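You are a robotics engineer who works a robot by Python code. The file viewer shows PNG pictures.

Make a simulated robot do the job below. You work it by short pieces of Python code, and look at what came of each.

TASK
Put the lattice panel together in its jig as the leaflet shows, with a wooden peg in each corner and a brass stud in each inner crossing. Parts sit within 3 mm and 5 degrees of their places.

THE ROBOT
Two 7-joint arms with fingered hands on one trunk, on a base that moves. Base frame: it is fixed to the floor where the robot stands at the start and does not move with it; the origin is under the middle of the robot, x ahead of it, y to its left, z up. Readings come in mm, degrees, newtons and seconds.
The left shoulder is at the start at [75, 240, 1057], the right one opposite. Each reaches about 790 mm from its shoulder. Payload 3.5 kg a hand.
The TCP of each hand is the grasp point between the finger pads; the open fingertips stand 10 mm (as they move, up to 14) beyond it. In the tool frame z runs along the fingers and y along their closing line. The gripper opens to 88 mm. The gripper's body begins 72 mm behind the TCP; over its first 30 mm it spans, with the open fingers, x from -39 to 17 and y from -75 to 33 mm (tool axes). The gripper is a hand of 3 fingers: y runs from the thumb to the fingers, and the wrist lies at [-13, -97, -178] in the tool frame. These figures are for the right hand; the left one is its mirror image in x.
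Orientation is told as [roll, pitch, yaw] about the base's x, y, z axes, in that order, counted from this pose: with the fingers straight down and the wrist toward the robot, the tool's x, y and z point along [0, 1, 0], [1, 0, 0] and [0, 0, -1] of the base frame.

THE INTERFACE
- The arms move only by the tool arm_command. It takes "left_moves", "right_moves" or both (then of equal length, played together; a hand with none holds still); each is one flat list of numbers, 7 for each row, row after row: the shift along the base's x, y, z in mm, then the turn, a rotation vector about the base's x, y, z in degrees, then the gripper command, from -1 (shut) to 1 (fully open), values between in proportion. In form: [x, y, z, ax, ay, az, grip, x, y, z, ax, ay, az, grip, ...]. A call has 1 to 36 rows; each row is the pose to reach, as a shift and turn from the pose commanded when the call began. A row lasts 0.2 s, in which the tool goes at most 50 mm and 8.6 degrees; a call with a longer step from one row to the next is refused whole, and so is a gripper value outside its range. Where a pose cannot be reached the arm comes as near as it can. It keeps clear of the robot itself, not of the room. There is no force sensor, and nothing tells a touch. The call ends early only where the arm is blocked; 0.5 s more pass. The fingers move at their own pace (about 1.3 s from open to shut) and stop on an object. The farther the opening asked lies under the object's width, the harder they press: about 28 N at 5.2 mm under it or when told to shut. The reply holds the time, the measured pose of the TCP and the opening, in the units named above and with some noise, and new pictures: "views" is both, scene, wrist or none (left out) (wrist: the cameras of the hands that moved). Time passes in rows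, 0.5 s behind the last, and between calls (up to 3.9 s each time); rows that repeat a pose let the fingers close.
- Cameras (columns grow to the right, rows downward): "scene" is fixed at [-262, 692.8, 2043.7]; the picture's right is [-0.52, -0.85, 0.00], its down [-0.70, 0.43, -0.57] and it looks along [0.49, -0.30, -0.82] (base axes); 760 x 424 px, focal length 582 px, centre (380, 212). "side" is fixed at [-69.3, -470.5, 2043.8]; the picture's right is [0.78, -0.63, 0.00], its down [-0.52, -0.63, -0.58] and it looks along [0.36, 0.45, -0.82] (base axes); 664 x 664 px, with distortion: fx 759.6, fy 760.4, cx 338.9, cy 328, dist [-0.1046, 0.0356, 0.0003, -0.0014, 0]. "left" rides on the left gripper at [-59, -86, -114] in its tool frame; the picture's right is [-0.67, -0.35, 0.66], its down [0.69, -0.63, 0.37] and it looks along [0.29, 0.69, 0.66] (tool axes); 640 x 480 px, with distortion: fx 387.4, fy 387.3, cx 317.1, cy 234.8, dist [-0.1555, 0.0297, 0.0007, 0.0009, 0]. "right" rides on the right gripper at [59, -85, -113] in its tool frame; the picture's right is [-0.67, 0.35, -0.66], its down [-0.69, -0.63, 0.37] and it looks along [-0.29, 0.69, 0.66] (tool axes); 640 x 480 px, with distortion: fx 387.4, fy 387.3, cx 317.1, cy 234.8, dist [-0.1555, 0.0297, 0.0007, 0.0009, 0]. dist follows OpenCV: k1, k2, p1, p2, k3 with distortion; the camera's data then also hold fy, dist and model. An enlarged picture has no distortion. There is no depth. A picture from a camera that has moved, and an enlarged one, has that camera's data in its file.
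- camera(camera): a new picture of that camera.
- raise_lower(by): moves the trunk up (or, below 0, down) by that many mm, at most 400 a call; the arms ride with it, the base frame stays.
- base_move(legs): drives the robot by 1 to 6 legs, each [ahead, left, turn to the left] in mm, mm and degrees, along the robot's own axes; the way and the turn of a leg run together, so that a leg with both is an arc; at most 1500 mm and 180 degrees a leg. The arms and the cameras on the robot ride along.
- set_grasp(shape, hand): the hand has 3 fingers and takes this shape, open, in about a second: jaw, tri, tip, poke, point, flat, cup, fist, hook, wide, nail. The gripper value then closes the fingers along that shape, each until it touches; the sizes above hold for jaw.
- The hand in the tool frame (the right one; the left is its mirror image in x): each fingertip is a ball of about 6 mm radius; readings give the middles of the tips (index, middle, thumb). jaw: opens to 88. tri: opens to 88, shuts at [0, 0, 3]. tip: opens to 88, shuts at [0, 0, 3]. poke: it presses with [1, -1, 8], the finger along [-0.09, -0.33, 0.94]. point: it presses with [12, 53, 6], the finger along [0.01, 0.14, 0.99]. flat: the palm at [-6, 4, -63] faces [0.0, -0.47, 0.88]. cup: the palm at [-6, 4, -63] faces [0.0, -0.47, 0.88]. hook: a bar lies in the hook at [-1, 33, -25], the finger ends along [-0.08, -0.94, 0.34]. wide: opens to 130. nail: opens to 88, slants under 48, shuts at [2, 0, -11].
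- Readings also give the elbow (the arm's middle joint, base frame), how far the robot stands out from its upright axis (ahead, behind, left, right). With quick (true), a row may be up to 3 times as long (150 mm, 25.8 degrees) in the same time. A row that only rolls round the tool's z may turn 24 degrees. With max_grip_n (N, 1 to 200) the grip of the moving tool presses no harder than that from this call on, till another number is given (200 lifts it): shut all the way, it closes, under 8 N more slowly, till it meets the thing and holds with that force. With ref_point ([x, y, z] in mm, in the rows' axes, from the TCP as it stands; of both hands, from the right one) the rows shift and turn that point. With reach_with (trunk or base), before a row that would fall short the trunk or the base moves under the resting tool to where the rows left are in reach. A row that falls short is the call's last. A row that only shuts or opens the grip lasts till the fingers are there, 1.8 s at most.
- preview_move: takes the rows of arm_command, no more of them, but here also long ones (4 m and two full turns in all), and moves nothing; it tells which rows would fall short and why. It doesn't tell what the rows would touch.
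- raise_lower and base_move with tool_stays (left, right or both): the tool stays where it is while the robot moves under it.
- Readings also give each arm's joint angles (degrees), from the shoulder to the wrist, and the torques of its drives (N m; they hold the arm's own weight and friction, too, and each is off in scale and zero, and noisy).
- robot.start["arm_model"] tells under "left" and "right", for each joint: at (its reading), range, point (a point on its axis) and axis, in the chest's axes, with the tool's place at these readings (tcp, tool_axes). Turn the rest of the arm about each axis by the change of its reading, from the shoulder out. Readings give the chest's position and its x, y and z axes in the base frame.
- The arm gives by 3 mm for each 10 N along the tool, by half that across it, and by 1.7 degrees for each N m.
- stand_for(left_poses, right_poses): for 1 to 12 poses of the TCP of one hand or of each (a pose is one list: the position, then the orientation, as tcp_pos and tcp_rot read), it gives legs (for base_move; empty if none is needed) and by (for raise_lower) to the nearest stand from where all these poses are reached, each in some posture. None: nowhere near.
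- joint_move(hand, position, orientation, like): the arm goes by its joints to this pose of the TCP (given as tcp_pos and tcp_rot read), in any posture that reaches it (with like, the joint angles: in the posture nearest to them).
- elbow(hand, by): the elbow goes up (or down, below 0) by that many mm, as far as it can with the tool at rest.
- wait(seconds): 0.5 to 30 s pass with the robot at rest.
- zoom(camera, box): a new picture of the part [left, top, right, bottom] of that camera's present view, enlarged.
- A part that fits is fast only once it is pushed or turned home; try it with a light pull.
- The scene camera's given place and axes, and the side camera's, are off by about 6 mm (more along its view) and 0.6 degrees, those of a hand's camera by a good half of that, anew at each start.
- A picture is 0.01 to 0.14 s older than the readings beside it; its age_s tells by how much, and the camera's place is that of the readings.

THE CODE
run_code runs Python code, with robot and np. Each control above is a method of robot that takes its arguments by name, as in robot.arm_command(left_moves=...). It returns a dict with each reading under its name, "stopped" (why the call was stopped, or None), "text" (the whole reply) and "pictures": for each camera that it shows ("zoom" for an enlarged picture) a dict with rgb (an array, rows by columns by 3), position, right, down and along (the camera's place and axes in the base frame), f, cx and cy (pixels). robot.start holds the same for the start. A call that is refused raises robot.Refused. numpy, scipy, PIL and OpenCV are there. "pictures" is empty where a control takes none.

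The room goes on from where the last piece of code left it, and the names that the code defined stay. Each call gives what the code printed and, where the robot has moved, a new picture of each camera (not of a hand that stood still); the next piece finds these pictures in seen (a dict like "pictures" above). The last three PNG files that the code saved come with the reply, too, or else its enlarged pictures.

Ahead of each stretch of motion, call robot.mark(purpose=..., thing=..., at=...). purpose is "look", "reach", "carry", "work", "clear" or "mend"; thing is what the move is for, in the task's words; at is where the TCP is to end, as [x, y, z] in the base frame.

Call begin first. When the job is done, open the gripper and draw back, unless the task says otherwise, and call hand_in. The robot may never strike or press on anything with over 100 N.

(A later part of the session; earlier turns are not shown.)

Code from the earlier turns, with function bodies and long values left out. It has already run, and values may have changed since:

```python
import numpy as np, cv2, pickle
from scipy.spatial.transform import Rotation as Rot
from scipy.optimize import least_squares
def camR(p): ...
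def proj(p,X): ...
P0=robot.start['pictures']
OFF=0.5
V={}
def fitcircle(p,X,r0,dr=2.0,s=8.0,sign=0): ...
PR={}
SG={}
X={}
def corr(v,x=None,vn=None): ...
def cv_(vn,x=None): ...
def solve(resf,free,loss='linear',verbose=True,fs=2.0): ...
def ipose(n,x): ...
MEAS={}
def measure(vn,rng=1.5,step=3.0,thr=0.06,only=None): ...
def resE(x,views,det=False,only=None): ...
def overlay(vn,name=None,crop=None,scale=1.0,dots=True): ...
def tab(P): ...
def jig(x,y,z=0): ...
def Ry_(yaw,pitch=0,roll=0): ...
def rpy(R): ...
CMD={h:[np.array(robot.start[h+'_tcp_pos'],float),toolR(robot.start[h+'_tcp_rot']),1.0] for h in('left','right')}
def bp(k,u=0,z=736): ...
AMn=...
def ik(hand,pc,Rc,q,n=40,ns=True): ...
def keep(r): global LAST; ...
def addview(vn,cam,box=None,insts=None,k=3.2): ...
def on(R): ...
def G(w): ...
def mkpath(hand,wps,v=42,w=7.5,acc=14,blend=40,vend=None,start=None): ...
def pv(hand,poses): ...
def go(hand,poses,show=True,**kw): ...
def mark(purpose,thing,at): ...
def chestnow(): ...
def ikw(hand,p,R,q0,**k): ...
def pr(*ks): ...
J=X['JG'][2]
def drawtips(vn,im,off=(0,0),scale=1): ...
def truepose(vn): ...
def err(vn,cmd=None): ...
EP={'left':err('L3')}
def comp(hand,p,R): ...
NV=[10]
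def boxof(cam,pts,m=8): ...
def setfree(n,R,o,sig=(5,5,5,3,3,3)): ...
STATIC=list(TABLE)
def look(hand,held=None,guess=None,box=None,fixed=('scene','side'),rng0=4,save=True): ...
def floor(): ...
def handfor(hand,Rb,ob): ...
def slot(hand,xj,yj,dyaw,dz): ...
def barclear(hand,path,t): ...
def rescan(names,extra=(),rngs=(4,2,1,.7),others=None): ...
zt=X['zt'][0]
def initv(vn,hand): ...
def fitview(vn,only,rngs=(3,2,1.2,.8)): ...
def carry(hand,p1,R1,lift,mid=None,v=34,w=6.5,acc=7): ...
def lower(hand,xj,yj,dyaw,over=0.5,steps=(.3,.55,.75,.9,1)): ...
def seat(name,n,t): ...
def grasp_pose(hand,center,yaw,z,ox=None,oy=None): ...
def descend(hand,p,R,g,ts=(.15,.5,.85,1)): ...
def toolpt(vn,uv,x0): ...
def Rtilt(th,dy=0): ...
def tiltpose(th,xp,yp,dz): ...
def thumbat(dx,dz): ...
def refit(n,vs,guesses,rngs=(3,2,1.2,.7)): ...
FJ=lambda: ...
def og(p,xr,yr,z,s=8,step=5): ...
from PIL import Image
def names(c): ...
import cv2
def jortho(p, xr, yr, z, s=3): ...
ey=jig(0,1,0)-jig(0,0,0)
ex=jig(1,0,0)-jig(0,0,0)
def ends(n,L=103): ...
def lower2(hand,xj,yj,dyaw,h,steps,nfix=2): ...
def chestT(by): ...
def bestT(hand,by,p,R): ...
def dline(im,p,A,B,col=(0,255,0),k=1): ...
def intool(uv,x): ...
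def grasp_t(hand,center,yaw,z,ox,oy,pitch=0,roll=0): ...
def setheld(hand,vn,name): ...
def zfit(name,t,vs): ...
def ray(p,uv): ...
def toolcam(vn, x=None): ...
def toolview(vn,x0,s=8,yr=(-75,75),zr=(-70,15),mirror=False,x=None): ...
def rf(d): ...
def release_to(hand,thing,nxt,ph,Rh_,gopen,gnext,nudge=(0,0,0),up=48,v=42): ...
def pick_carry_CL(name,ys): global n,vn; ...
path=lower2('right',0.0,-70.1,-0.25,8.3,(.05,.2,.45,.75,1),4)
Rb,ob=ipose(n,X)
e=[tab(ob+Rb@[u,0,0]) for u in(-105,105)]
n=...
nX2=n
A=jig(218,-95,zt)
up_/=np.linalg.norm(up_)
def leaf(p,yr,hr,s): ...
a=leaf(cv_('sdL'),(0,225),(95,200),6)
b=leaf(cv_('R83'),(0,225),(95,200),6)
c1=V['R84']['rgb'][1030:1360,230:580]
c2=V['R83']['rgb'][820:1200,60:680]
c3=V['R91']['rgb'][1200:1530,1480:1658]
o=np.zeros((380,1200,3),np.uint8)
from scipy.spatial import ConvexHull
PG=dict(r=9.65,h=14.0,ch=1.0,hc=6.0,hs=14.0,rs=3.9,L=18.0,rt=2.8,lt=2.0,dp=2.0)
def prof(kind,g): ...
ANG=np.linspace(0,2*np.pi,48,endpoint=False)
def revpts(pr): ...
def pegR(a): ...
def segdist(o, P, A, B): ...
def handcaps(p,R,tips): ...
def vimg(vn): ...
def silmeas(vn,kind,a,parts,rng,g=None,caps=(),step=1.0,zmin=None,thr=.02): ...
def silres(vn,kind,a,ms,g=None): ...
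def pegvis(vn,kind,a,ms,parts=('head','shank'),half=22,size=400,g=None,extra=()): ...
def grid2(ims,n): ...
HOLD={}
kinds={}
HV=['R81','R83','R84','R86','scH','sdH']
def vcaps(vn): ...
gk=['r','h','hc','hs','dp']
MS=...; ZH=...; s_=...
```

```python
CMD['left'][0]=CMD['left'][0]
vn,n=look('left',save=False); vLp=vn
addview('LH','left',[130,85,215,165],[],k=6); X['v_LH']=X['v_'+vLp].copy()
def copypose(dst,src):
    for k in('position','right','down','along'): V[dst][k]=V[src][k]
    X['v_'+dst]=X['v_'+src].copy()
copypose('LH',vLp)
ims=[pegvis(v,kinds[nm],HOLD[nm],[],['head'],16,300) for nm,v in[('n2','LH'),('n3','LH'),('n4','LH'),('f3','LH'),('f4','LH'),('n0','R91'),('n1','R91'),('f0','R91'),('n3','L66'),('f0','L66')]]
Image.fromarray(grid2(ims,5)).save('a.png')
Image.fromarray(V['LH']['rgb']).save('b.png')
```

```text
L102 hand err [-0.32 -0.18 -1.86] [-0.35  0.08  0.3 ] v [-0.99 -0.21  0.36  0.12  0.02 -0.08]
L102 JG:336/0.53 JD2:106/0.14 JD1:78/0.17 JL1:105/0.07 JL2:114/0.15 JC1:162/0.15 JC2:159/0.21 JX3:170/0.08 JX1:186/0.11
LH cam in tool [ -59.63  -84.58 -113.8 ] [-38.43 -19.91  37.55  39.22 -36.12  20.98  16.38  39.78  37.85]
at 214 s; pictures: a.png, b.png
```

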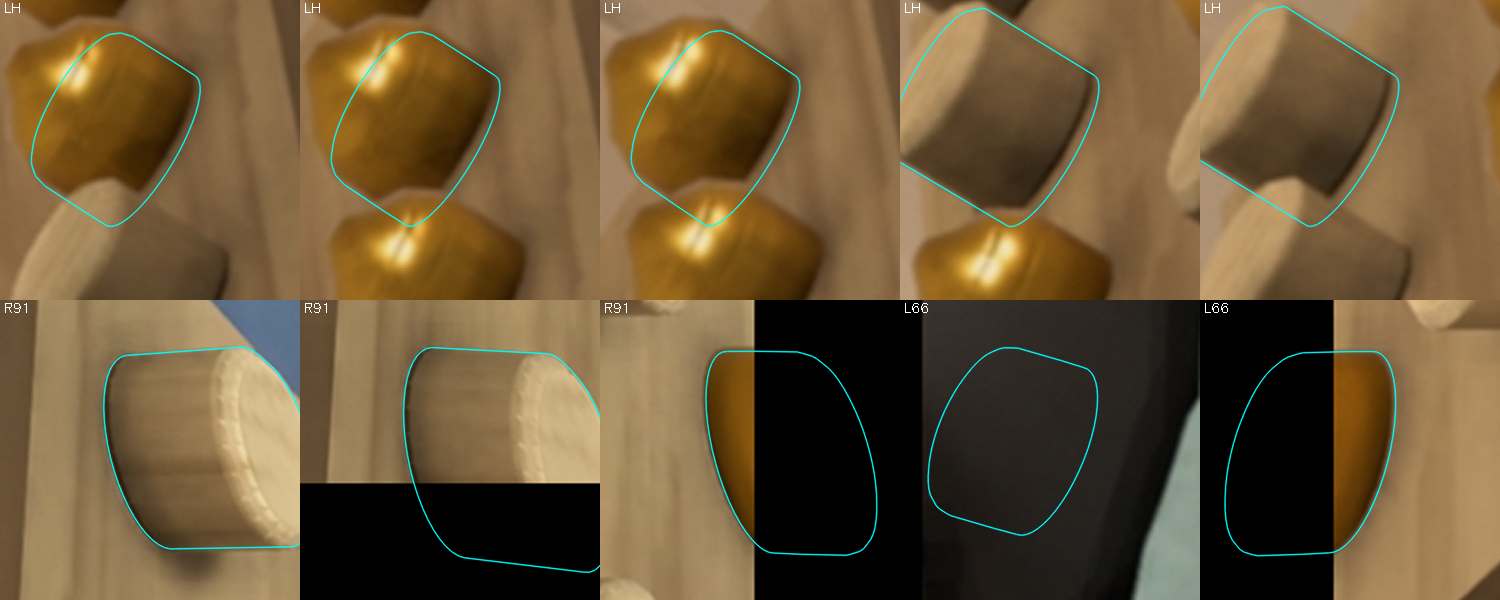

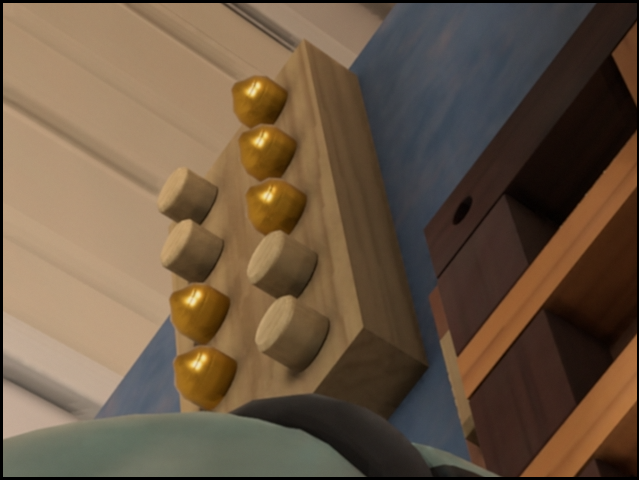

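```python
PG.update(r=9.45,h=13.6,hc=7.3,h2=11.0,hs=14.0)
def prof(kind,g):
    if kind=='P': head=[(g['r'],0),(g['r'],g['h']-g['ch']),(g['r']-g['ch'],g['h'])]
    else: head=[(g['r'],0),(g['r'],g['hc']),(.68*g['r'],g['h2']),(.15*g['r'],g['hs'])]
    return dict(head=head,shank=[(g['rs'],0),(g['rs'],-g['L']+g['lt']),(g['rt'],-g['L'])])
HV=['R81','R83','R86','R91','scH','sdH','LH']; gk=['r','h','hc','h2','hs']
X['v_LH'][:2]+=[1.1,.7]
shift0={v:X['v_'+v].copy() for v in('R83','R86','R91','LH')}
for rng in(1.5,1.,.6,.5):
    MS={(nm,v):silmeas(v,kinds[nm],HOLD[nm],['head'],rng,caps=vcaps(v)) for nm in HOLD for v in HV}
    def f(z):
        g=dict(PG); g.update(zip(gk,z[21:26]))
        for i,v in enumerate(shift0): X['v_'+v]=shift0[v]+np.r_[z[26+2*i:28+2*i],0,0,0,0]
        r=[silres(v,kinds[nm],np.r_[z[2*i:2*i+2],z[20],0,0],MS[nm,v],g) for i,nm in enumerate(HOLD) for v in HV]
        return np.concatenate(r+[(z[21:26]-[9.45,14,7.3,11,14])*.3,z[26:]*.3])
    s_=least_squares(f,np.r_[np.concatenate([HOLD[k][:2] for k in HOLD]),ZH,[PG[k] for k in gk],np.concatenate([(X['v_'+v]-shift0[v])[:2] for v in shift0])],loss='cauchy',f_scale=.2*max(1,rng)); f(s_.x)
    ZH=s_.x[20]; PG.update(zip(gk,s_.x[21:26]))
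    for i,nm in enumerate(HOLD): HOLD[nm][:3]=np.r_[s_.x[2*i:2*i+2],ZH]
print(ZH,{k:round(float(v),2) for k,v in PG.items()},np.median(np.abs(s_.fun)),s_.x[26:])
for nm in HOLD: print(nm,kinds[nm],tab(HOLD[nm][:3]))
Image.fromarray(grid2([pegvis(v,kinds[nm],HOLD[nm],MS[nm,v],['head'],16,300) for nm,v in[('n0','R81'),('n0','R83'),('n0','sdH'),('n0','R91'),('f4','LH'),('f0','R81'),('f0','R83'),('f0','R86'),('f0','sdH'),('n4','LH')]],5)).save('a.png')
cN,RcN=chestnow()
def marg(p,R,by=0):
    c,Rc=chestT(by); rg=AMn['right']['rg']
    q,e,pts=ik('right',Rc.T@(p-c),Rc.T@R,np.array([50,55,-50,90,-100,65,100.]),n=40)
    mg=np.minimum(q-rg[:,0],rg[:,1]-q); return '%4.0f j%d'%(mg.min() if e<2 else -e,mg.argmin()+1)
yaws=(30,50,70,90,110,130)
print('yaw-J   ',yaws)
for by in(0,-40):
    print('trunk',by)
    for nm in('n0','n4','f0','f2','f4'): print(nm.ljust(10),' | '.join(marg(HOLD[nm][:3]+[0,0,10],Ry_(J+y),by) for y in yaws))
    for h in((105,140),(-105,140),(105,-140),(-105,-140),(35,70),(-35,70),(-35,-70)): print(str(h).ljust(12),' | '.join(marg(jig(*h,766),Ry_(J+y),by) for y in yaws))
```

```text
743.7150206554231 {'r': 9.32, 'h': 13.2, 'ch': 1.0, 'hc': 7.17, 'hs': 14.91, 'rs': 3.9, 'L': 18.0, 'rt': 2.8, 'lt': 2.0, 'dp': 6.97, 'h2': 10.44} 0.07796318224855996 [ 0.61  0.47 -0.4  -0.16  0.06  0.15 -0.27  0.43]
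n0 P [ 182.2  -199.89  743.72]
n1 P [ 182.12 -244.84  743.72]
n2 S [ 182.38 -289.88  743.72]
n3 S [ 182.37 -334.87  743.72]
n4 S [ 182.35 -379.81  743.72]
f0 S [ 227.33 -199.89  743.72]
f1 S [ 227.31 -244.89  743.72]
f2 S [ 227.29 -289.88  743.72]
f3 P [ 226.95 -334.76  743.72]
f4 P [ 226.95 -379.68  743.72]
yaw-J    (30, 50, 70, 90, 110, 130)
trunk 0
n0           18 j7 |   38 j7 |   64 j4 |   49 j4 |   28 j4 |  -20 j4
n4           46 j7 |   46 j4 |    9 j4 |  -37 j4 |  -69 j4 |  -93 j4
f0           19 j7 |   48 j7 |   43 j4 |   -8 j4 |  -41 j4 |  -74 j4
f2           30 j7 |   47 j4 |   12 j4 |  -37 j4 |  -71 j4 | -102 j4
f4           43 j4 |   -6 j4 |  -43 j4 |  -77 j4 | -114 j4 | -138 j4
(105, 140)   -211 j5 |  -26 j5 |   18 j7 |   44 j2 |   39 j2 |   29 j2
(-105, 140)  -452 j5 | -290 j5 | -112 j5 |    5 j5 |   31 j5 |   43 j4
(105, -140)    -3 j5 |   25 j7 |   46 j7 |   59 j4 |   68 j4 |   65 j4
(-105, -140) -128 j4 |    4 j4 |    8 j4 |   13 j4 |   18 j4 |   22 j4
(35, 70)     -254 j5 |  -71 j5 |   12 j5 |   35 j7 |   55 j4 |   52 j2
(-35, 70)    -334 j5 | -160 j5 |   -2 j5 |   24 j5 |   39 j4 |   47 j4
(-35, -70)   -189 j5 |  -25 j5 |   18 j4 |   24 j4 |   31 j4 |   37 j4
trunk -40
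n0           16 j5 |   33 j7 |   66 j7 |   63 j4 |   50 j4 |   35 j4
n4           39 j7 |   60 j4 |   43 j4 |   -3 j4 |  -36 j4 |  -57 j4
f0           17 j7 |   40 j7 |   59 j4 |   41 j4 |   -8 j4 |  -42 j4
f2           25 j7 |   60 j7 |   44 j4 |   -3 j4 |  -39 j4 |  -61 j4
f4           47 j7 |   40 j4 |  -14 j4 |  -52 j4 |  -88 j4 | -115 j4
(105, 140)   -224 j5 |  -43 j5 |   15 j7 |   37 j7 |   45 j2 |   38 j2
(-105, 140)  -458 j5 | -304 j5 | -129 j5 |    4 j5 |   27 j4 |   35 j4
(105, -140)    -3 j5 |   23 j7 |   41 j4 |   49 j4 |   58 j4 |   66 j4
(-105, -140) -142 j4 |  -63 j4 |    0 j4 |    5 j4 |   10 j4 |   14 j4
(35, 70)     -265 j5 |  -85 j5 |   10 j5 |   31 j7 |   46 j4 |   56 j4
(-35, 70)    -344 j5 | -174 j5 |   -9 j5 |   21 j5 |   31 j4 |   39 j4
(-35, -70)   -189 j4 |  -26 j5 |   10 j4 |   16 j4 |   22 j4 |   29 j4
at 214 s; pictures: a.png
```

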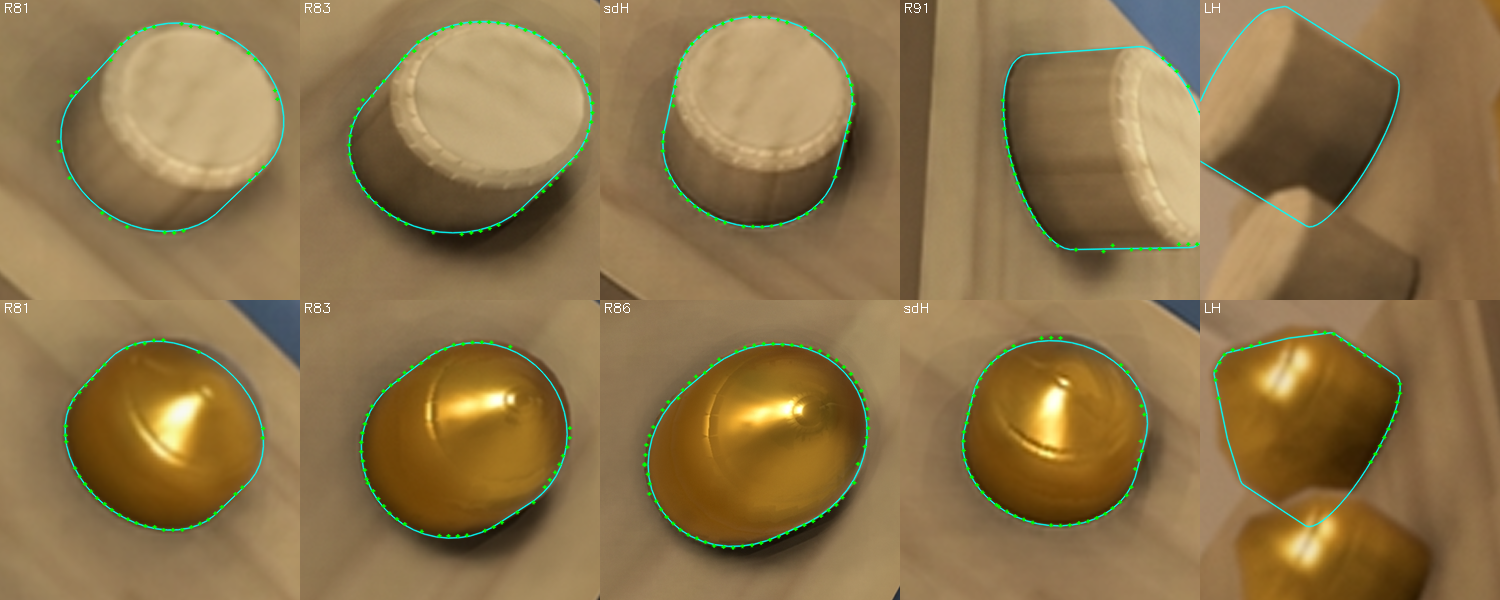

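```python
import io,contextlib
for nm in HOLD: HOLD[nm][:2]=jig(182.3 if nm[0]=='n' else 227.25,-199.88-44.97*int(nm[1]),0)[:2]
PG['r']=9.38
FIXED={nm:(kinds[nm],HOLD[nm]) for nm in HOLD}   # pegs standing still (landmarks)
def lookp(hand='right',box=(0,0,510,480),rngs=(2.5,1.5,.8,.5),skip=()):
    NV[0]+=1; vn=hand[0].upper()+str(NV[0])
    with contextlib.redirect_stdout(io.StringIO()): addview(vn,hand,box,STATIC)
    V[vn]['cmd']=[np.array(c).copy() for c in CMD[hand]]; k='v_'+vn
    want=CMD[hand][0]+EP[hand][0]; X[k][:3]=camR(V[vn])@(want-truepose(vn)[0]); PR[k]=X[k].copy(); SG[k]=np.array([1.5,1.5,1.5,.12,.12,.12])
    for rng in rngs:
        measure(vn,rng); caps=vcaps(vn)
        ms={nm:silmeas(vn,kd,a,['head'],rng,caps=caps,step=1.5) for nm,(kd,a) in FIXED.items() if nm not in skip}
        ms={a:b for a,b in ms.items() if len(b)>5}
        ne=sum(len(m['i']) for m in MEAS.get(vn,{}).values())
        def f(x):
            sv=X[k]; X[k]=x[k]
            r=[silres(vn,*FIXED[nm],m)/.15 for nm,m in ms.items()]; X[k]=sv
            return np.concatenate(r+([resE(x,[vn])] if ne else [])+[np.zeros(1)])
        solve(f,[k],'cauchy',False,fs=2*max(1,rng))
    EP[hand]=err(vn); print(vn,'hand err',*EP[hand],'edges',ne,'pegs',{a:len(b) for a,b in ms.items()},'med',np.median(np.abs(f(X))).round(2))
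    V[vn]['ms']=ms
    return vn
def pegpose(nm,yaw,dz,ox=-2.0,oy=-1.5): return grasp_t('right',HOLD[nm][:3],J+yaw,ZH+dz,ox,oy)
EP['right']=(np.array([0.5,0.,0.3]),np.zeros(3))
ph,Rh_=pegpose('n0',80,11.5+19)
release_to('right','light cross bar','wooden peg',ph,Rh_,G(28),G(30),up=46)
seat('JX2',nX2,'CL')
vs=rescan(['JX1','JX2','JX3','JC1','JC2'])
vn=lookp()
overlay(vn,'a.png',scale=.6)
Image.fromarray(grid2([pegvis(vn,*FIXED[nm],m,['head'],16,300) for nm,m in V[vn]['ms'].items()],5)).save('b.png')
```

```text
NOTE ["right joints allow a turn about the tool's z of: [40.0, -250.0]"]
every row is in reach 10
NOTE ["right joints allow a turn about the tool's z of: [50.0, -40.0]"]
t 217.9 right stopped None | cmd [564.88 -23.59 773.92] [ 0.    0.   90.51] 
 cam-tcp - cmd [ 5.37 -0.29 -0.29] [-0.15  0.05  0.19] | read - cmd [ 4.02 -0.31 -0.52] [-0.1   0.1   0.39]
 width 30.5 tips [[4.9, 19.8, 2.7], [-8.8, 21.0, 3.0], [0.6, -21.3, 2.1]] q [58.8, 52.7, -53.6, 63.1, -91.4, 74.4, 85.8] elbow [324.0, -233.9, 1022.5] chest [-17.6, 128.9, 1126.7]
JX1 [351.64 137.96  10.35] moved [-0.13 -0.11 -0.01] jig [ -0.11  -0.24 734.1 ]
JX2 [364.66  69.39  10.32] moved [-0.09 -0.06 -0.03] jig [  0.18 -70.04 734.1 ]
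JX3 [339.39 206.67  10.36] moved [-0.14  0.    0.01] jig [  0.36  69.54 734.1 ]
JC1 [376.87   0.53  10.43] moved [ 0.02  0.1  -0.11] jig [  -0.37 -139.97  734.1 ]
JC2 [326.43 275.46  10.48] moved [0.01 0.01 0.  ] jig [  0.17 139.54 734.1 ]
scene103 JC1:204/0.25 JC2:197/0.30 JX3:198/0.19 JX1:198/0.20 JX2:198/0.23
side103 JC1:136/0.18 JC2:204/0.19 JX3:198/0.12 JX1:198/0.11 JX2:179/0.11
R104 hand err [ 3.4  -0.47  1.11] [-0.05  0.27  0.35] edges 498 pegs {'n0': 32, 'n1': 45, 'f1': 37} med 0.64
at 218 s; pictures: scene, right, side, a.png, b.png
```

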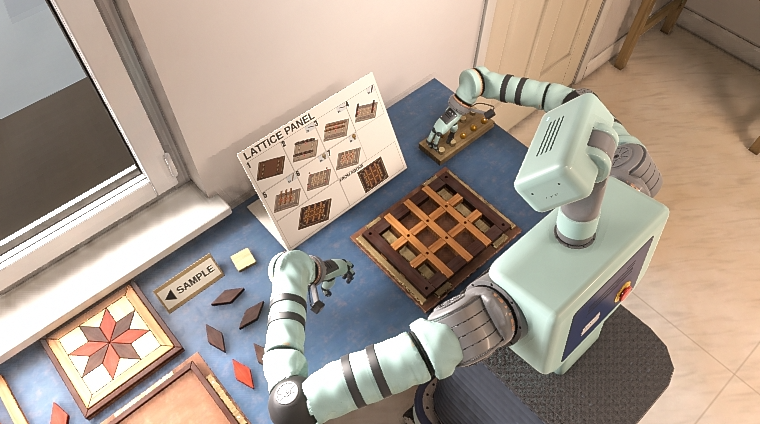

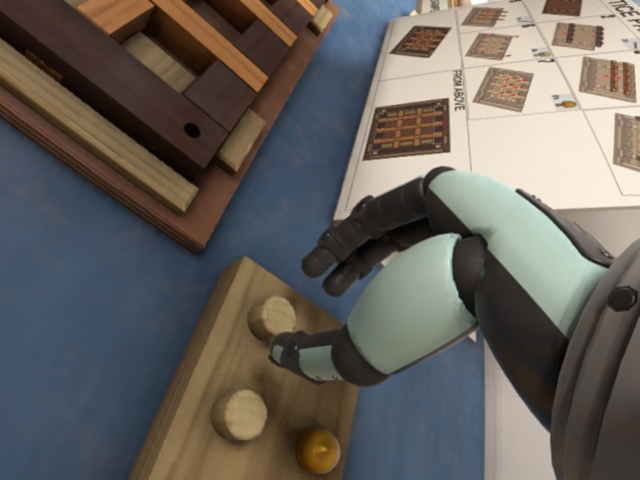

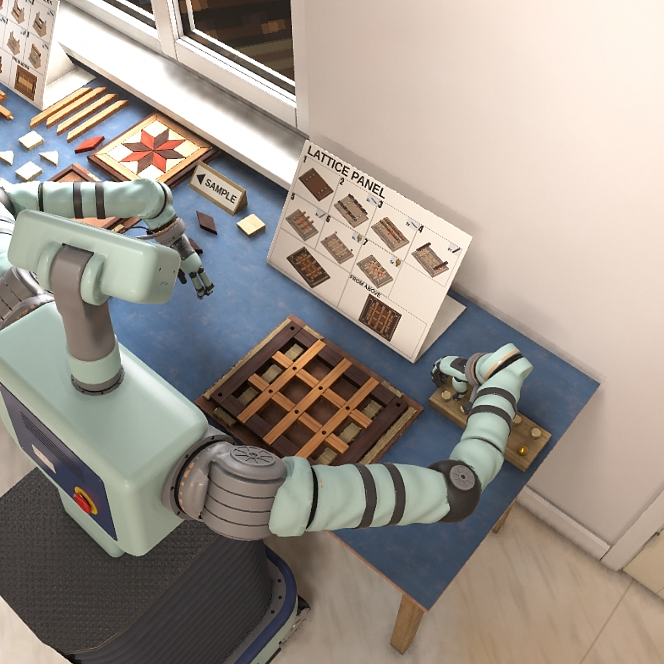

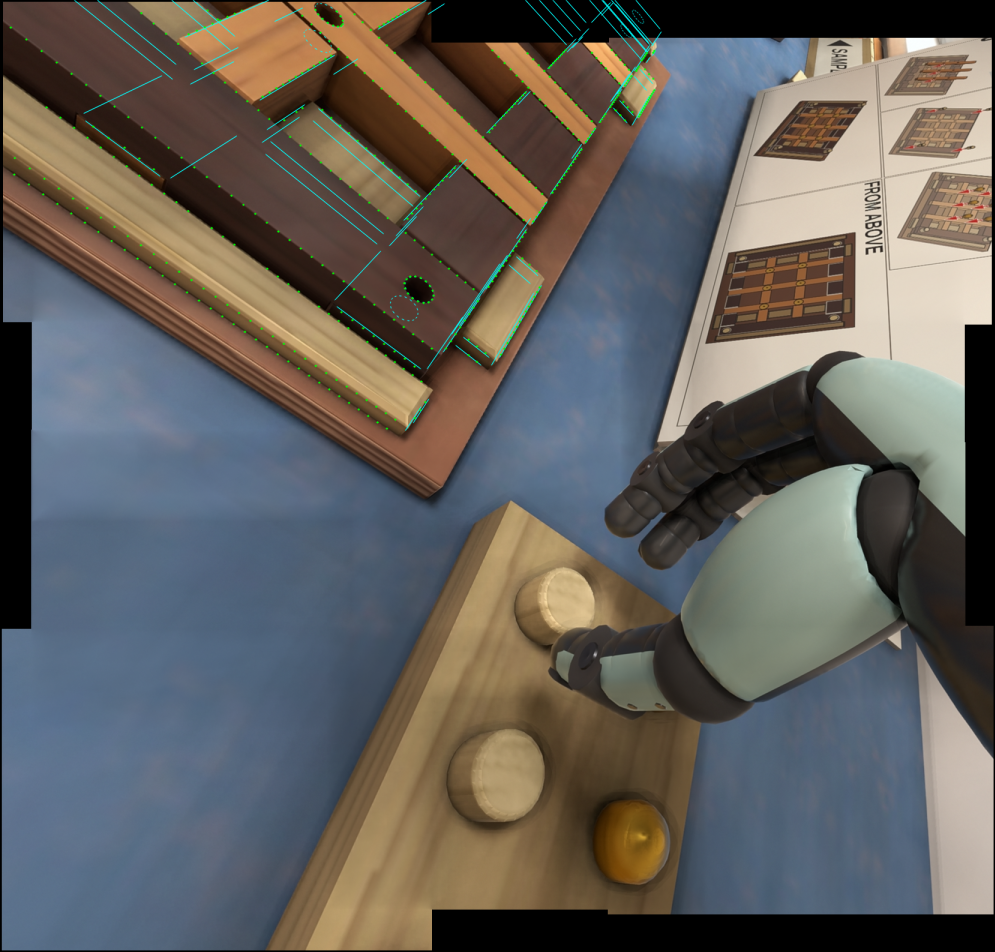

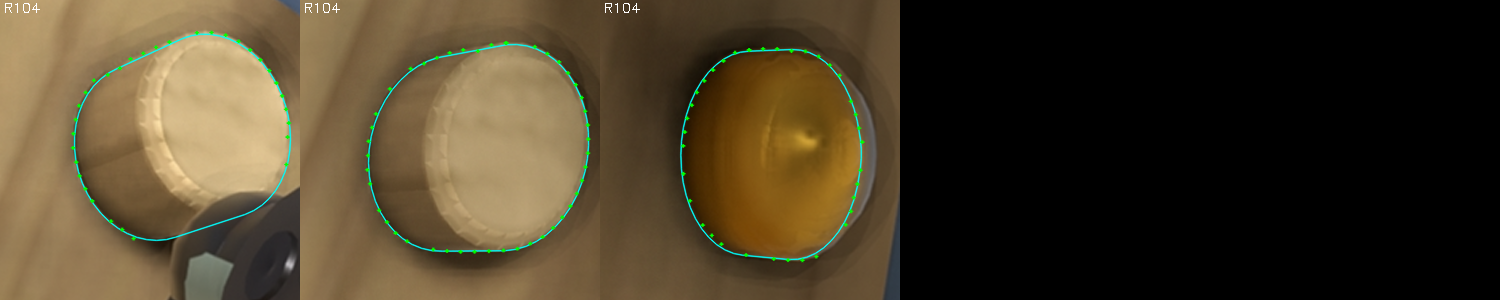

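```python
PG.update(hc=9.0,h2=11.6,hs=14.9)
def pegin(vn,a): 
    pt,Rt=truepose(vn); return Rt.T@(a[:3]-pt),Rt.T@pegR(a)[:,2]
pg,Rg=pegpose('n0',80,11.5)
mark('reach','wooden peg',pg)
go('right',descend('right',pg,Rg,G(30),ts=(.25,.7,1)))
vn=lookp(); print(pegin(vn,HOLD['n0']))
Image.fromarray(grid2([pegvis(vn,*FIXED[nm],m,['head'],22,400) for nm,m in V[vn]['ms'].items()],3)).save('b.png')
```

```text
NOTE ["right joints allow a turn about the tool's z of: [60.0, -40.0]"]
t 218.7 right stopped None | cmd [561.98 -23.11 754.1 ] [-0.27 -0.05 90.16] 
 cam-tcp - cmd [ 2.98  1.53 -0.87] [-0.2   0.43  0.13] | read - cmd [ 2.82  1.31 -0.2 ] [-0.25  0.37  0.04]
 width 30.5 tips [[4.9, 19.8, 2.7], [-8.8, 21.0, 3.0], [0.6, -21.3, 2.1]] q [57.2, 51.1, -53.7, 61.8, -91.4, 72.3, 85.5] elbow [322.6, -231.8, 1011.6] chest [-17.6, 128.9, 1126.7]
R105 hand err [1.96 0.85 0.79] [-0.23  0.58  0.25] edges 369 pegs {'n0': 26, 'n1': 48, 'f1': 37} med 0.53
(array([-3.5 , -2.8 , 11.16]), array([ 0.01, -0.  , -1.  ]))
at 219 s; pictures: scene, right, side, b.png
```

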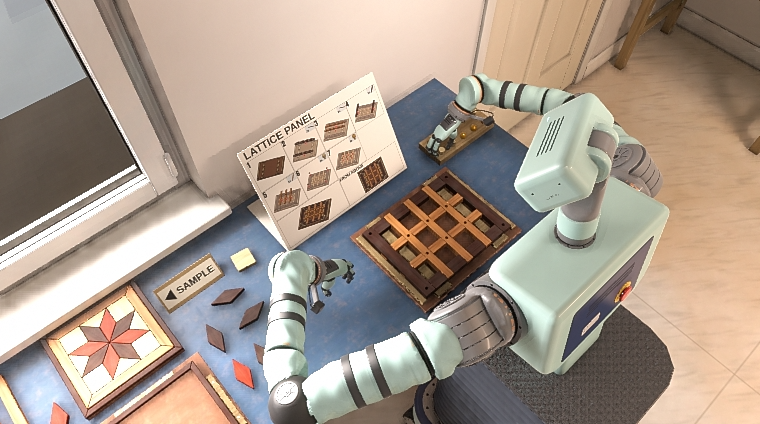

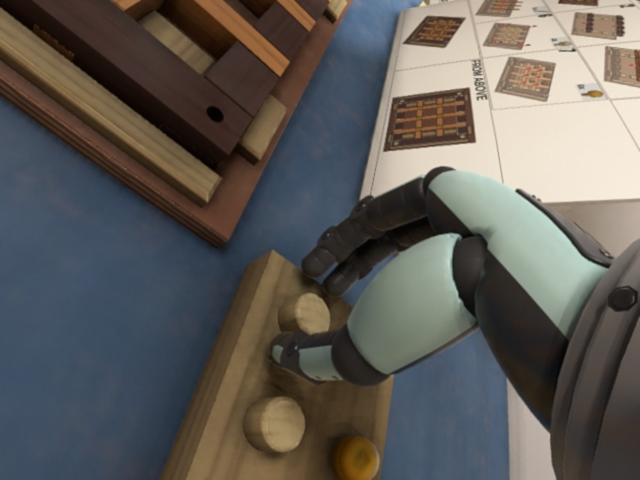

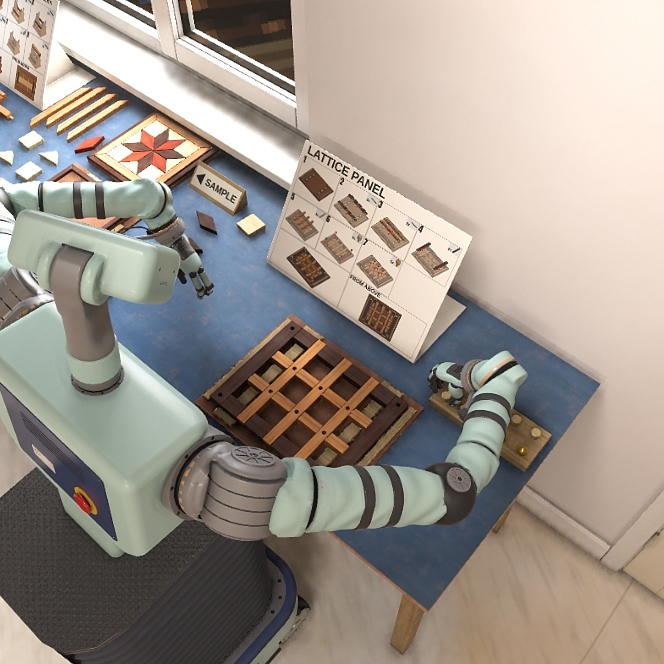

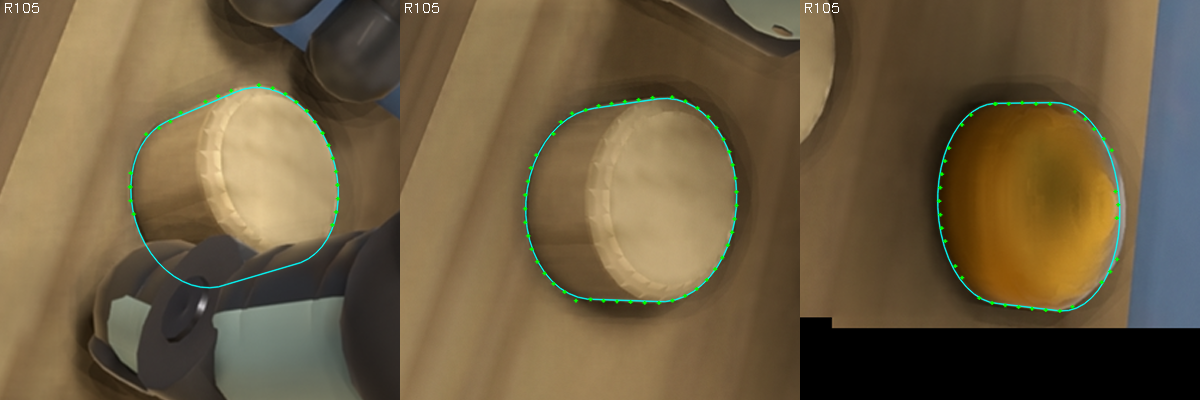

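```python
pa,Ra,_=CMD['right']; pg,Rg=pegpose('n0',80,11.5)
pg=pa+(pg-pa)*.75; Rg=Rot.from_rotvec(Rot.from_matrix(Rg@Ra.T).as_rotvec()*.6).as_matrix()@Ra
mark('reach','wooden peg',pg)
go('right',[(pg,Rg,G(30)),(pg,Rg,-1)],max_grip_n=10)
FIXED.pop('n0')
vn=lookp(); print(pegin(vn,HOLD['n0'])); vg=vn
mark('carry','wooden peg',pg+[0,0,40])
go('right',[(pg+[0,0,z],Rg,-1) for z in(3,9,18,30,40)])
def fixedviews(P,cams=('scene','side')):
    out=[]
    for cam in cams:
        f=cam+str(NV[0]); c=corr(dict(P0[cam],cam=cam)); q=proj(c,P); H,W=P0[cam]['rgb'].shape[:2]
        w,h=int(W/6),int(H/6); x0=int(np.clip(q[0]-w/2,0,W-w)); y0=int(np.clip(q[1]-h/2,0,H-h))
        addview(f,cam,[x0,y0,x0+w,y0+h],STATIC,k=6); out.append(f)
    return out
def leftview(P):
    f='LP'+str(NV[0]); q=proj(corr(dict(robot.camera(camera='left')['pictures']['left'],cam='left')),P); w,h=106,80
    x0=int(np.clip(q[0]-w/2,0,640-w)); y0=int(np.clip(q[1]-h/2,0,480-h))
    with contextlib.redirect_stdout(io.StringIO()): addview(f,'left',[x0,y0,x0+w,y0+h],STATIC,k=6)
    copypose(f,vLp); return f
vn=lookp()
pt,Rt=truepose(vn); oh,ah=pegin(vg,HOLD['n0']); a=np.r_[pt+Rt@oh,0,0]
vs=[vn]+fixedviews(a[:3])+[leftview(a[:3])]
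Image.fromarray(grid2([pegvis(v,'P',a,[],half=30,size=600) for v in vs],2)).save('b.png')
```

```text
NOTE ["right joints allow a turn about the tool's z of: [50.0, -40.0]"]
t 220.2 right stopped None | cmd [563.07 -24.11 754.35] [-0.46 -0.16 90.22] 
 cam-tcp - cmd [3.21 1.16 0.4 ] [-0.11  0.    0.12] | read - cmd [1.43 0.71 0.25] [-0.26 -0.05  0.08]
 width 14.0 tips [[5.2, 10.4, 3.3], [-8.8, 13.3, 2.5], [0.3, -13.0, 1.4]] q [56.9, 51.5, -53.4, 62.4, -91.3, 71.8, 85.5] elbow [323.0, -234.9, 1012.1] chest [-17.8, 128.8, 1126.8]
R106 hand err [1.57 0.19 0.63] [-0.21  0.11  0.16] edges 365 pegs {'n1': 49, 'f1': 38} med 0.53
(array([-2.68, -1.16, 11.28]), array([-0.01, -0.  , -1.  ]))
NOTE ["right joints allow a turn about the tool's z of: [60.0, -50.0]"]
t 221.7 right stopped None | cmd [563.07 -24.11 794.35] [-0.46 -0.16 90.22] 
 cam-tcp - cmd [4.36 1.03 0.27] [-0.18  0.02  0.14] | read - cmd [ 4.23  1.21 -0.15] [-0.26 -0.05  0.08]
 width 13.4 tips [[4.8, 9.1, 3.1], [-9.2, 12.9, 3.2], [1.4, -11.0, 1.6]] q [59.0, 55.4, -53.0, 67.9, -91.6, 73.9, 89.5] elbow [322.6, -247.2, 1031.8] chest [-17.7, 128.9, 1126.7]
R107 hand err [2.19 0.71 0.17] [-0.19 -0.09  0.08] edges 604 pegs {'n1': 46, 'f0': 15, 'f1': 37} med 0.51
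at 222 s; pictures: scene, right, side, b.png
```

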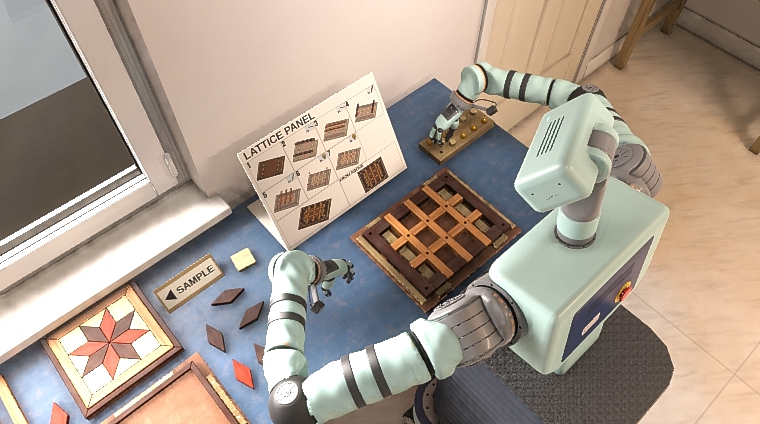

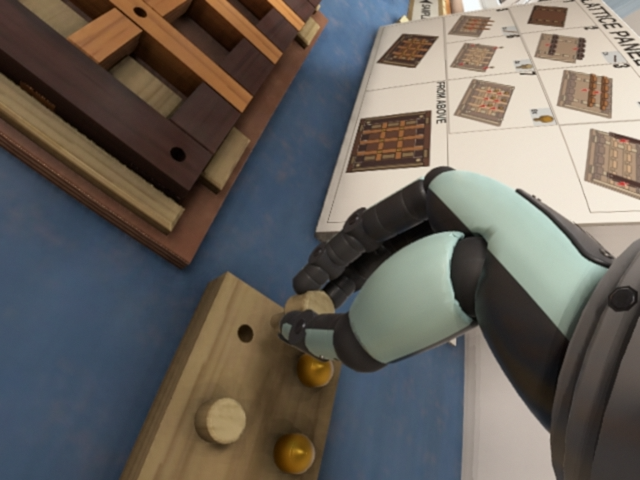

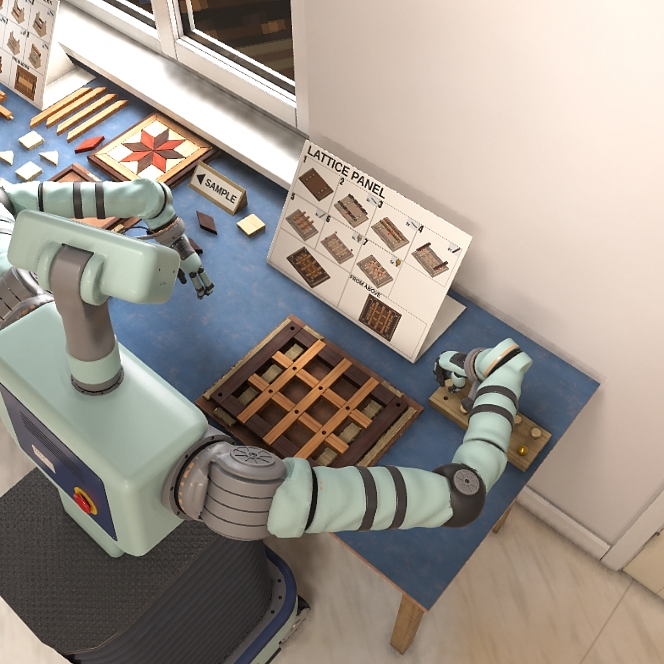

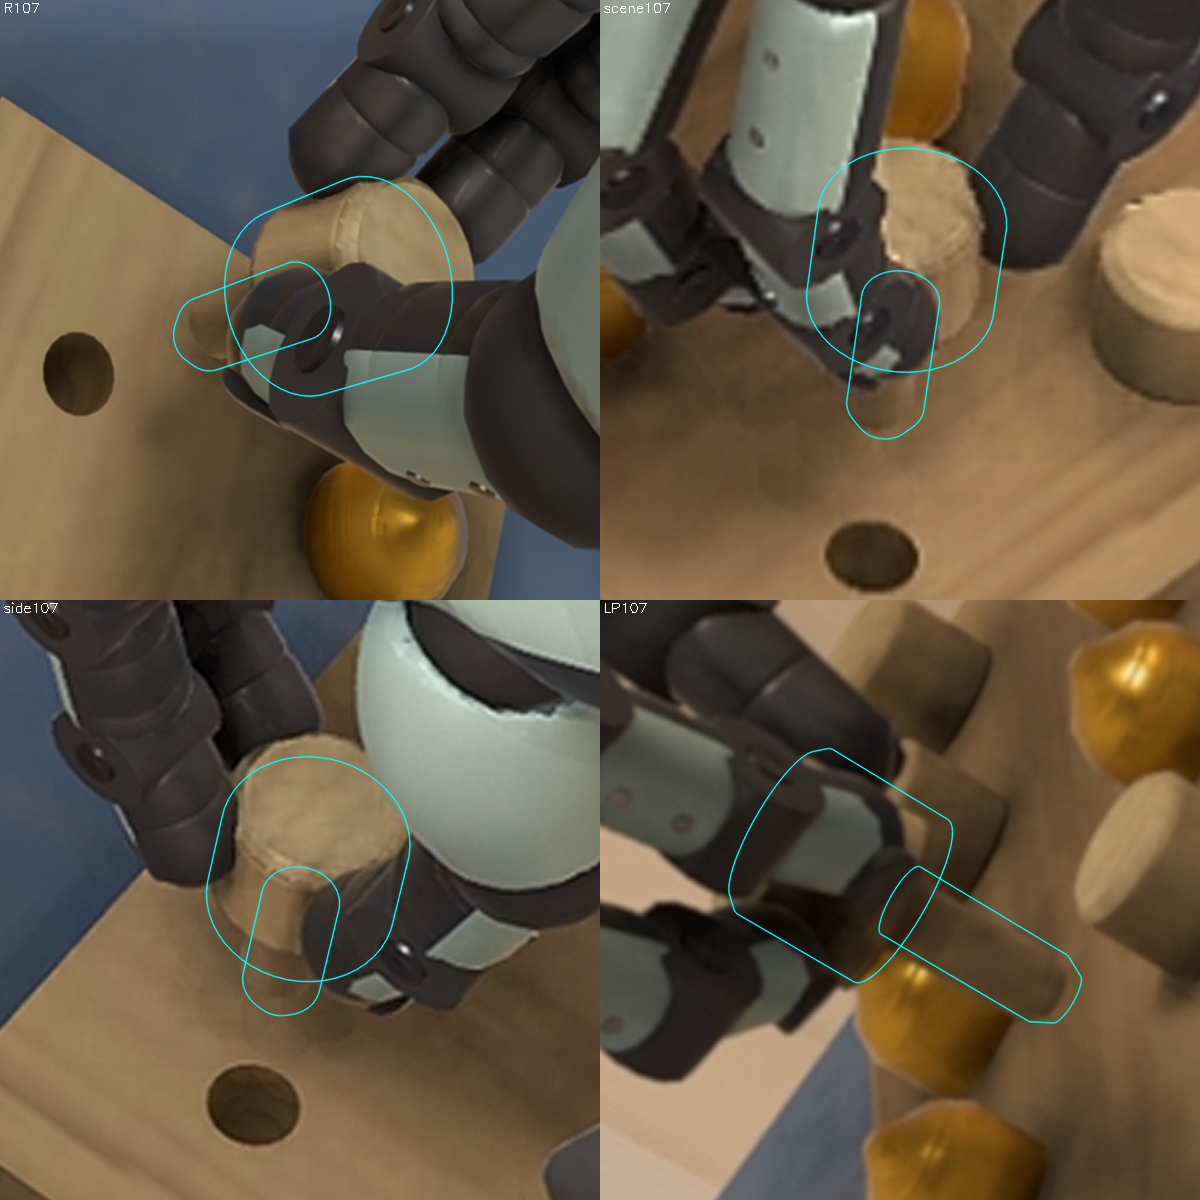

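```python
def pegfit(vs,kind,a0,caps,rngs=(2.5,1.5,.9,.5),sig=(2,2,2.5,4,4),parts=('head','shank'),free=(),zmin=None,wt=None):
    a=np.array(a0,float); g=dict(PG)
    for rng in rngs:
        ms={v:silmeas(v,kind,a,parts,rng,g=g,caps=caps,step=.8,zmin=zmin) for v in vs}
        def f(z):
            gg=dict(g); gg.update(zip(free,z[5:]))
            r=np.concatenate([silres(v,kind,z[:5],ms[v],gg)/(.15 if v[0]=='R' else .3) for v in vs]); fs=1.5*max(1,rng*1.5)
            return np.r_[np.sign(r)*fs*np.sqrt(np.log1p((r/fs)**2)),(z[:5]-a0)/sig,(z[5:]-[PG[k] for k in free])/1.5]
        s=least_squares(f,np.r_[a,[g[k] for k in free]],method='lm'); a=s.x[:5]; g.update(zip(free,s.x[5:]))
    sd_=np.sqrt(np.diag(np.linalg.inv(s.jac.T@s.jac)))
    print(' peg',tab(a[:3]),'lean',a[3:],'tip',tab(a[:3]-pegR(a)[:,2]*g['L']),'sd',sd_,{k:round(g[k],2) for k in free},{v:len(m) for v,m in ms.items()})
    return a,ms,g
a0=a+[0,0,2.5,0,0]
a1,ms,g=pegfit(vs,'P',a0,vcaps(vn),free=('L','rs'))
print(pegin(vn,a1))
Image.fromarray(grid2([pegvis(v,'P',a1,ms[v],half=25,size=600,g=g) for v in vs],2)).save('b.png')
```

```text
peg [ 184.27 -198.27  784.64] lean [3.06 0.44] tip [ 183.32 -198.23  767.  ] sd [0.05 0.05 0.06 0.32 0.27 0.12 0.07] {'L': np.float64(17.66), 'rs': np.float64(3.6)} {'R107': 26, 'scene107': 17, 'side107': 25, 'LP107': 35}
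(array([-3.69,  0.26,  9.92]), array([-0.06,  0.01, -1.  ]))
at 222 s; pictures: b.png
```

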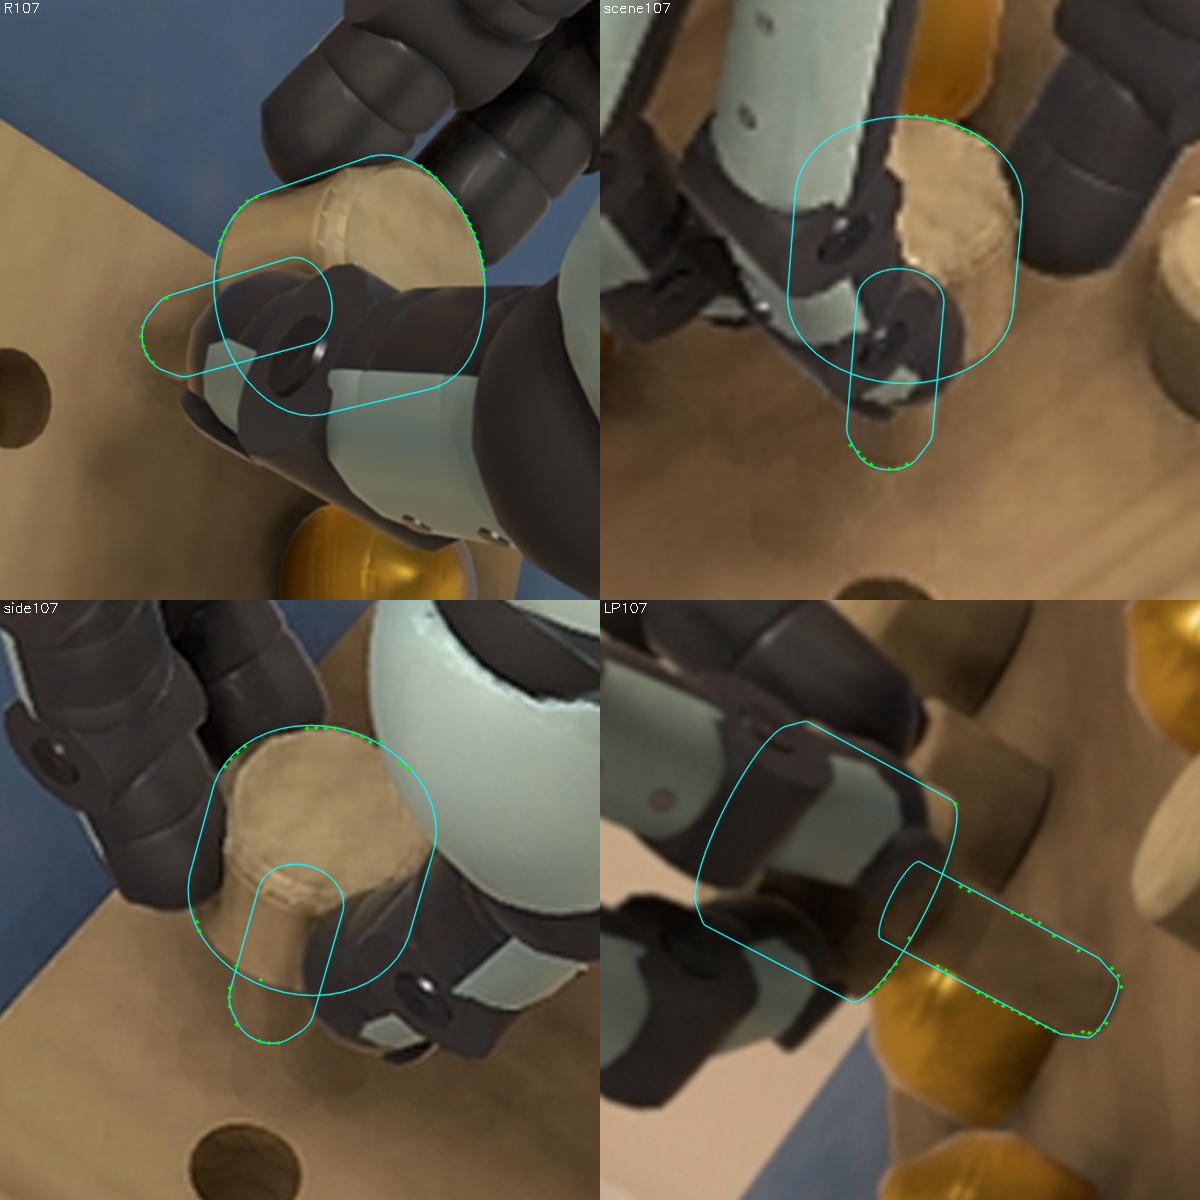

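```python
PG.update(L=17.7,rs=3.65)
ZT=floor()+X['T'][0]-0.1; print('panel top',ZT)
addview('scJ','scene',[350,165,525,310],STATIC,k=6); addview('sdJ','side',[195,310,425,505],STATIC,k=6)
HOLE={}; vis=[]
for key,bar,u in[((-105,140),'JC2',-1.5),((105,140),'JC2',1.5),((-105,-140),'JC1',-1.5),((105,-140),'JC1',1.5)]+[((sx*35,y),b,sx*.5) for y,b in((70,'JX3'),(0,'JX1'),(-70,'JX2')) for sx in(-1,1)]:
    P=bp(bar,u*X['s'][0],ZT); fits=[fitcircle(cv_(v),P,4.15,dr=1.2,sign=1) for v in('scJ','sdJ')]
    HOLE[key]=P; print(key,tab(P)[:2],[((tab(f[0])-tab(P))[:2].round(2),round(f[1],2)) for f in fits]); vis+=[f[3] for f in fits]
Image.fromarray(grid2(vis,10)).save('a.png')
PH=list(pegin(vn,a1))
def minrot(a,b):
    w=np.cross(a,b); s=np.linalg.norm(w); return Rot.from_rotvec(w/max(s,1e-9)*np.arctan2(s,a@b)).as_matrix()
def pegslot(key,yaw,tipz,dxy=(0,0),up=1.0):
    R=Ry_(J+yaw); Q=minrot(R@PH[1],np.array([0,0,1.])); R=Rot.from_rotvec(Rot.from_matrix(Q).as_rotvec()*up).as_matrix()@R
    tip=HOLE[key]+np.r_[dxy,tipz]; return comp('right',tip-R@(PH[0]-PH[1]*PG['L']),R)
EP['right']=(np.array([.8,.5,.6]),np.array([0,0,0.]))
p1,R1=pegslot((-105,140),120,5)
pa,Ra,_=CMD['right']; zc=812
path=mkpath('right',[(np.r_[pa[:2]-20*ex[:2],zc],Ra,-1,15),(np.r_[p1[:2],zc],R1,-1,18),(p1,R1,-1)],v=42,acc=10)
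path=path[:-1]+[(p1+[0,0,1.5],R1,-1),(p1,R1,-1)]
ok=pv('right',path); print(ok,[tab(p[0]).round() for p in path],rpy(R1))
q=np.array(LAST['right_joint angles'])
for p,R,g_ in path[::4]+path[-1:]:
    q,e,el=ikw('right',p,R,q); print(q.round(),round(e,1),tab(el).round())
```

```text
panel top 754.1717099918172
(-105, 140) [-104.77  139.59] [(array([0.17, 0.15]), np.float64(4.25)), (array([ 0.12, -0.11]), np.float64(4.37))]
(105, 140) [105.11 139.5 ] [(array([0.08, 0.24]), np.float64(4.22)), (array([ 0.02, -0.14]), np.float64(4.33))]
(-105, -140) [-105.31 -139.84] [(array([ 0.24, -0.08]), np.float64(4.24)), (array([-0.32, -0.51]), np.float64(4.5))]
(105, -140) [ 104.57 -140.1 ] [(array([0.05, 0.33]), np.float64(4.24)), (array([ 0.07, -0.06]), np.float64(4.35))]
(-35, 70) [-34.62  69.63] [(array([0.08, 0.12]), np.float64(4.12)), (array([ 0.02, -0.1 ]), np.float64(4.24))]
(35, 70) [35.34 69.45] [(array([0.03, 0.13]), np.float64(4.14)), (array([-0.  , -0.13]), np.float64(4.23))]
(-35, 0) [-35.09  -0.15] [(array([0.07, 0.15]), np.float64(4.17)), (array([ 0.04, -0.07]), np.float64(4.25))]
(35, 0) [34.86 -0.34] [(array([0.05, 0.12]), np.float64(4.11)), (array([-0.  , -0.16]), np.float64(4.22))]
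(-35, -70) [-34.8  -69.93] [(array([0.11, 0.1 ]), np.float64(4.13)), (array([ 0.04, -0.07]), np.float64(4.26))]
(35, -70) [ 35.16 -70.16] [(array([0.06, 0.18]), np.float64(4.15)), (array([ 0.01, -0.11]), np.float64(4.26))]
every row is in reach [array([ 173., -198.,  799.]), array([ 162., -197.,  808.]), array([ 144., -181.,  812.]), array([ 124., -155.,  812.]), array([  99., -124.,  812.]), array([ 74., -93., 812.]), array([ 49., -62., 812.]), array([ 25., -31., 812.]), array([ -0.,   0., 812.]), array([-25.,  31., 812.]), array([-50.,  62., 812.]), array([-74.,  93., 812.]), array([-94., 118., 812.]), array([-108.,  135.,  805.]), array([-109.,  137.,  791.]), array([-109.,  137.,  787.]), array([-109.,  137.,  786.])] [ -3.61  -0.39 130.52]
[ 60.  58. -57.  71. -87.  71.  91.] 0.0 [-100. -381. 1042.]
[ 59.  62. -61.  95. -91.  63. 105.] 0.0 [-113. -398. 1052.]
[  63.   53.  -68.  113. -107.   60.  123.] 0.0 [ -83. -356. 1031.]
[  67.   31.  -73.  115. -123.   67.  134.] 0.0 [ -49. -255.  992.]
[  65.   27.  -76.  112. -125.   65.  133.] 0.0 [ -53. -234.  975.]
[  65.   27.  -76.  112. -126.   65.  133.] 0.0 [ -53. -234.  974.]
at 222 s; pictures: scene, side, a.png
```

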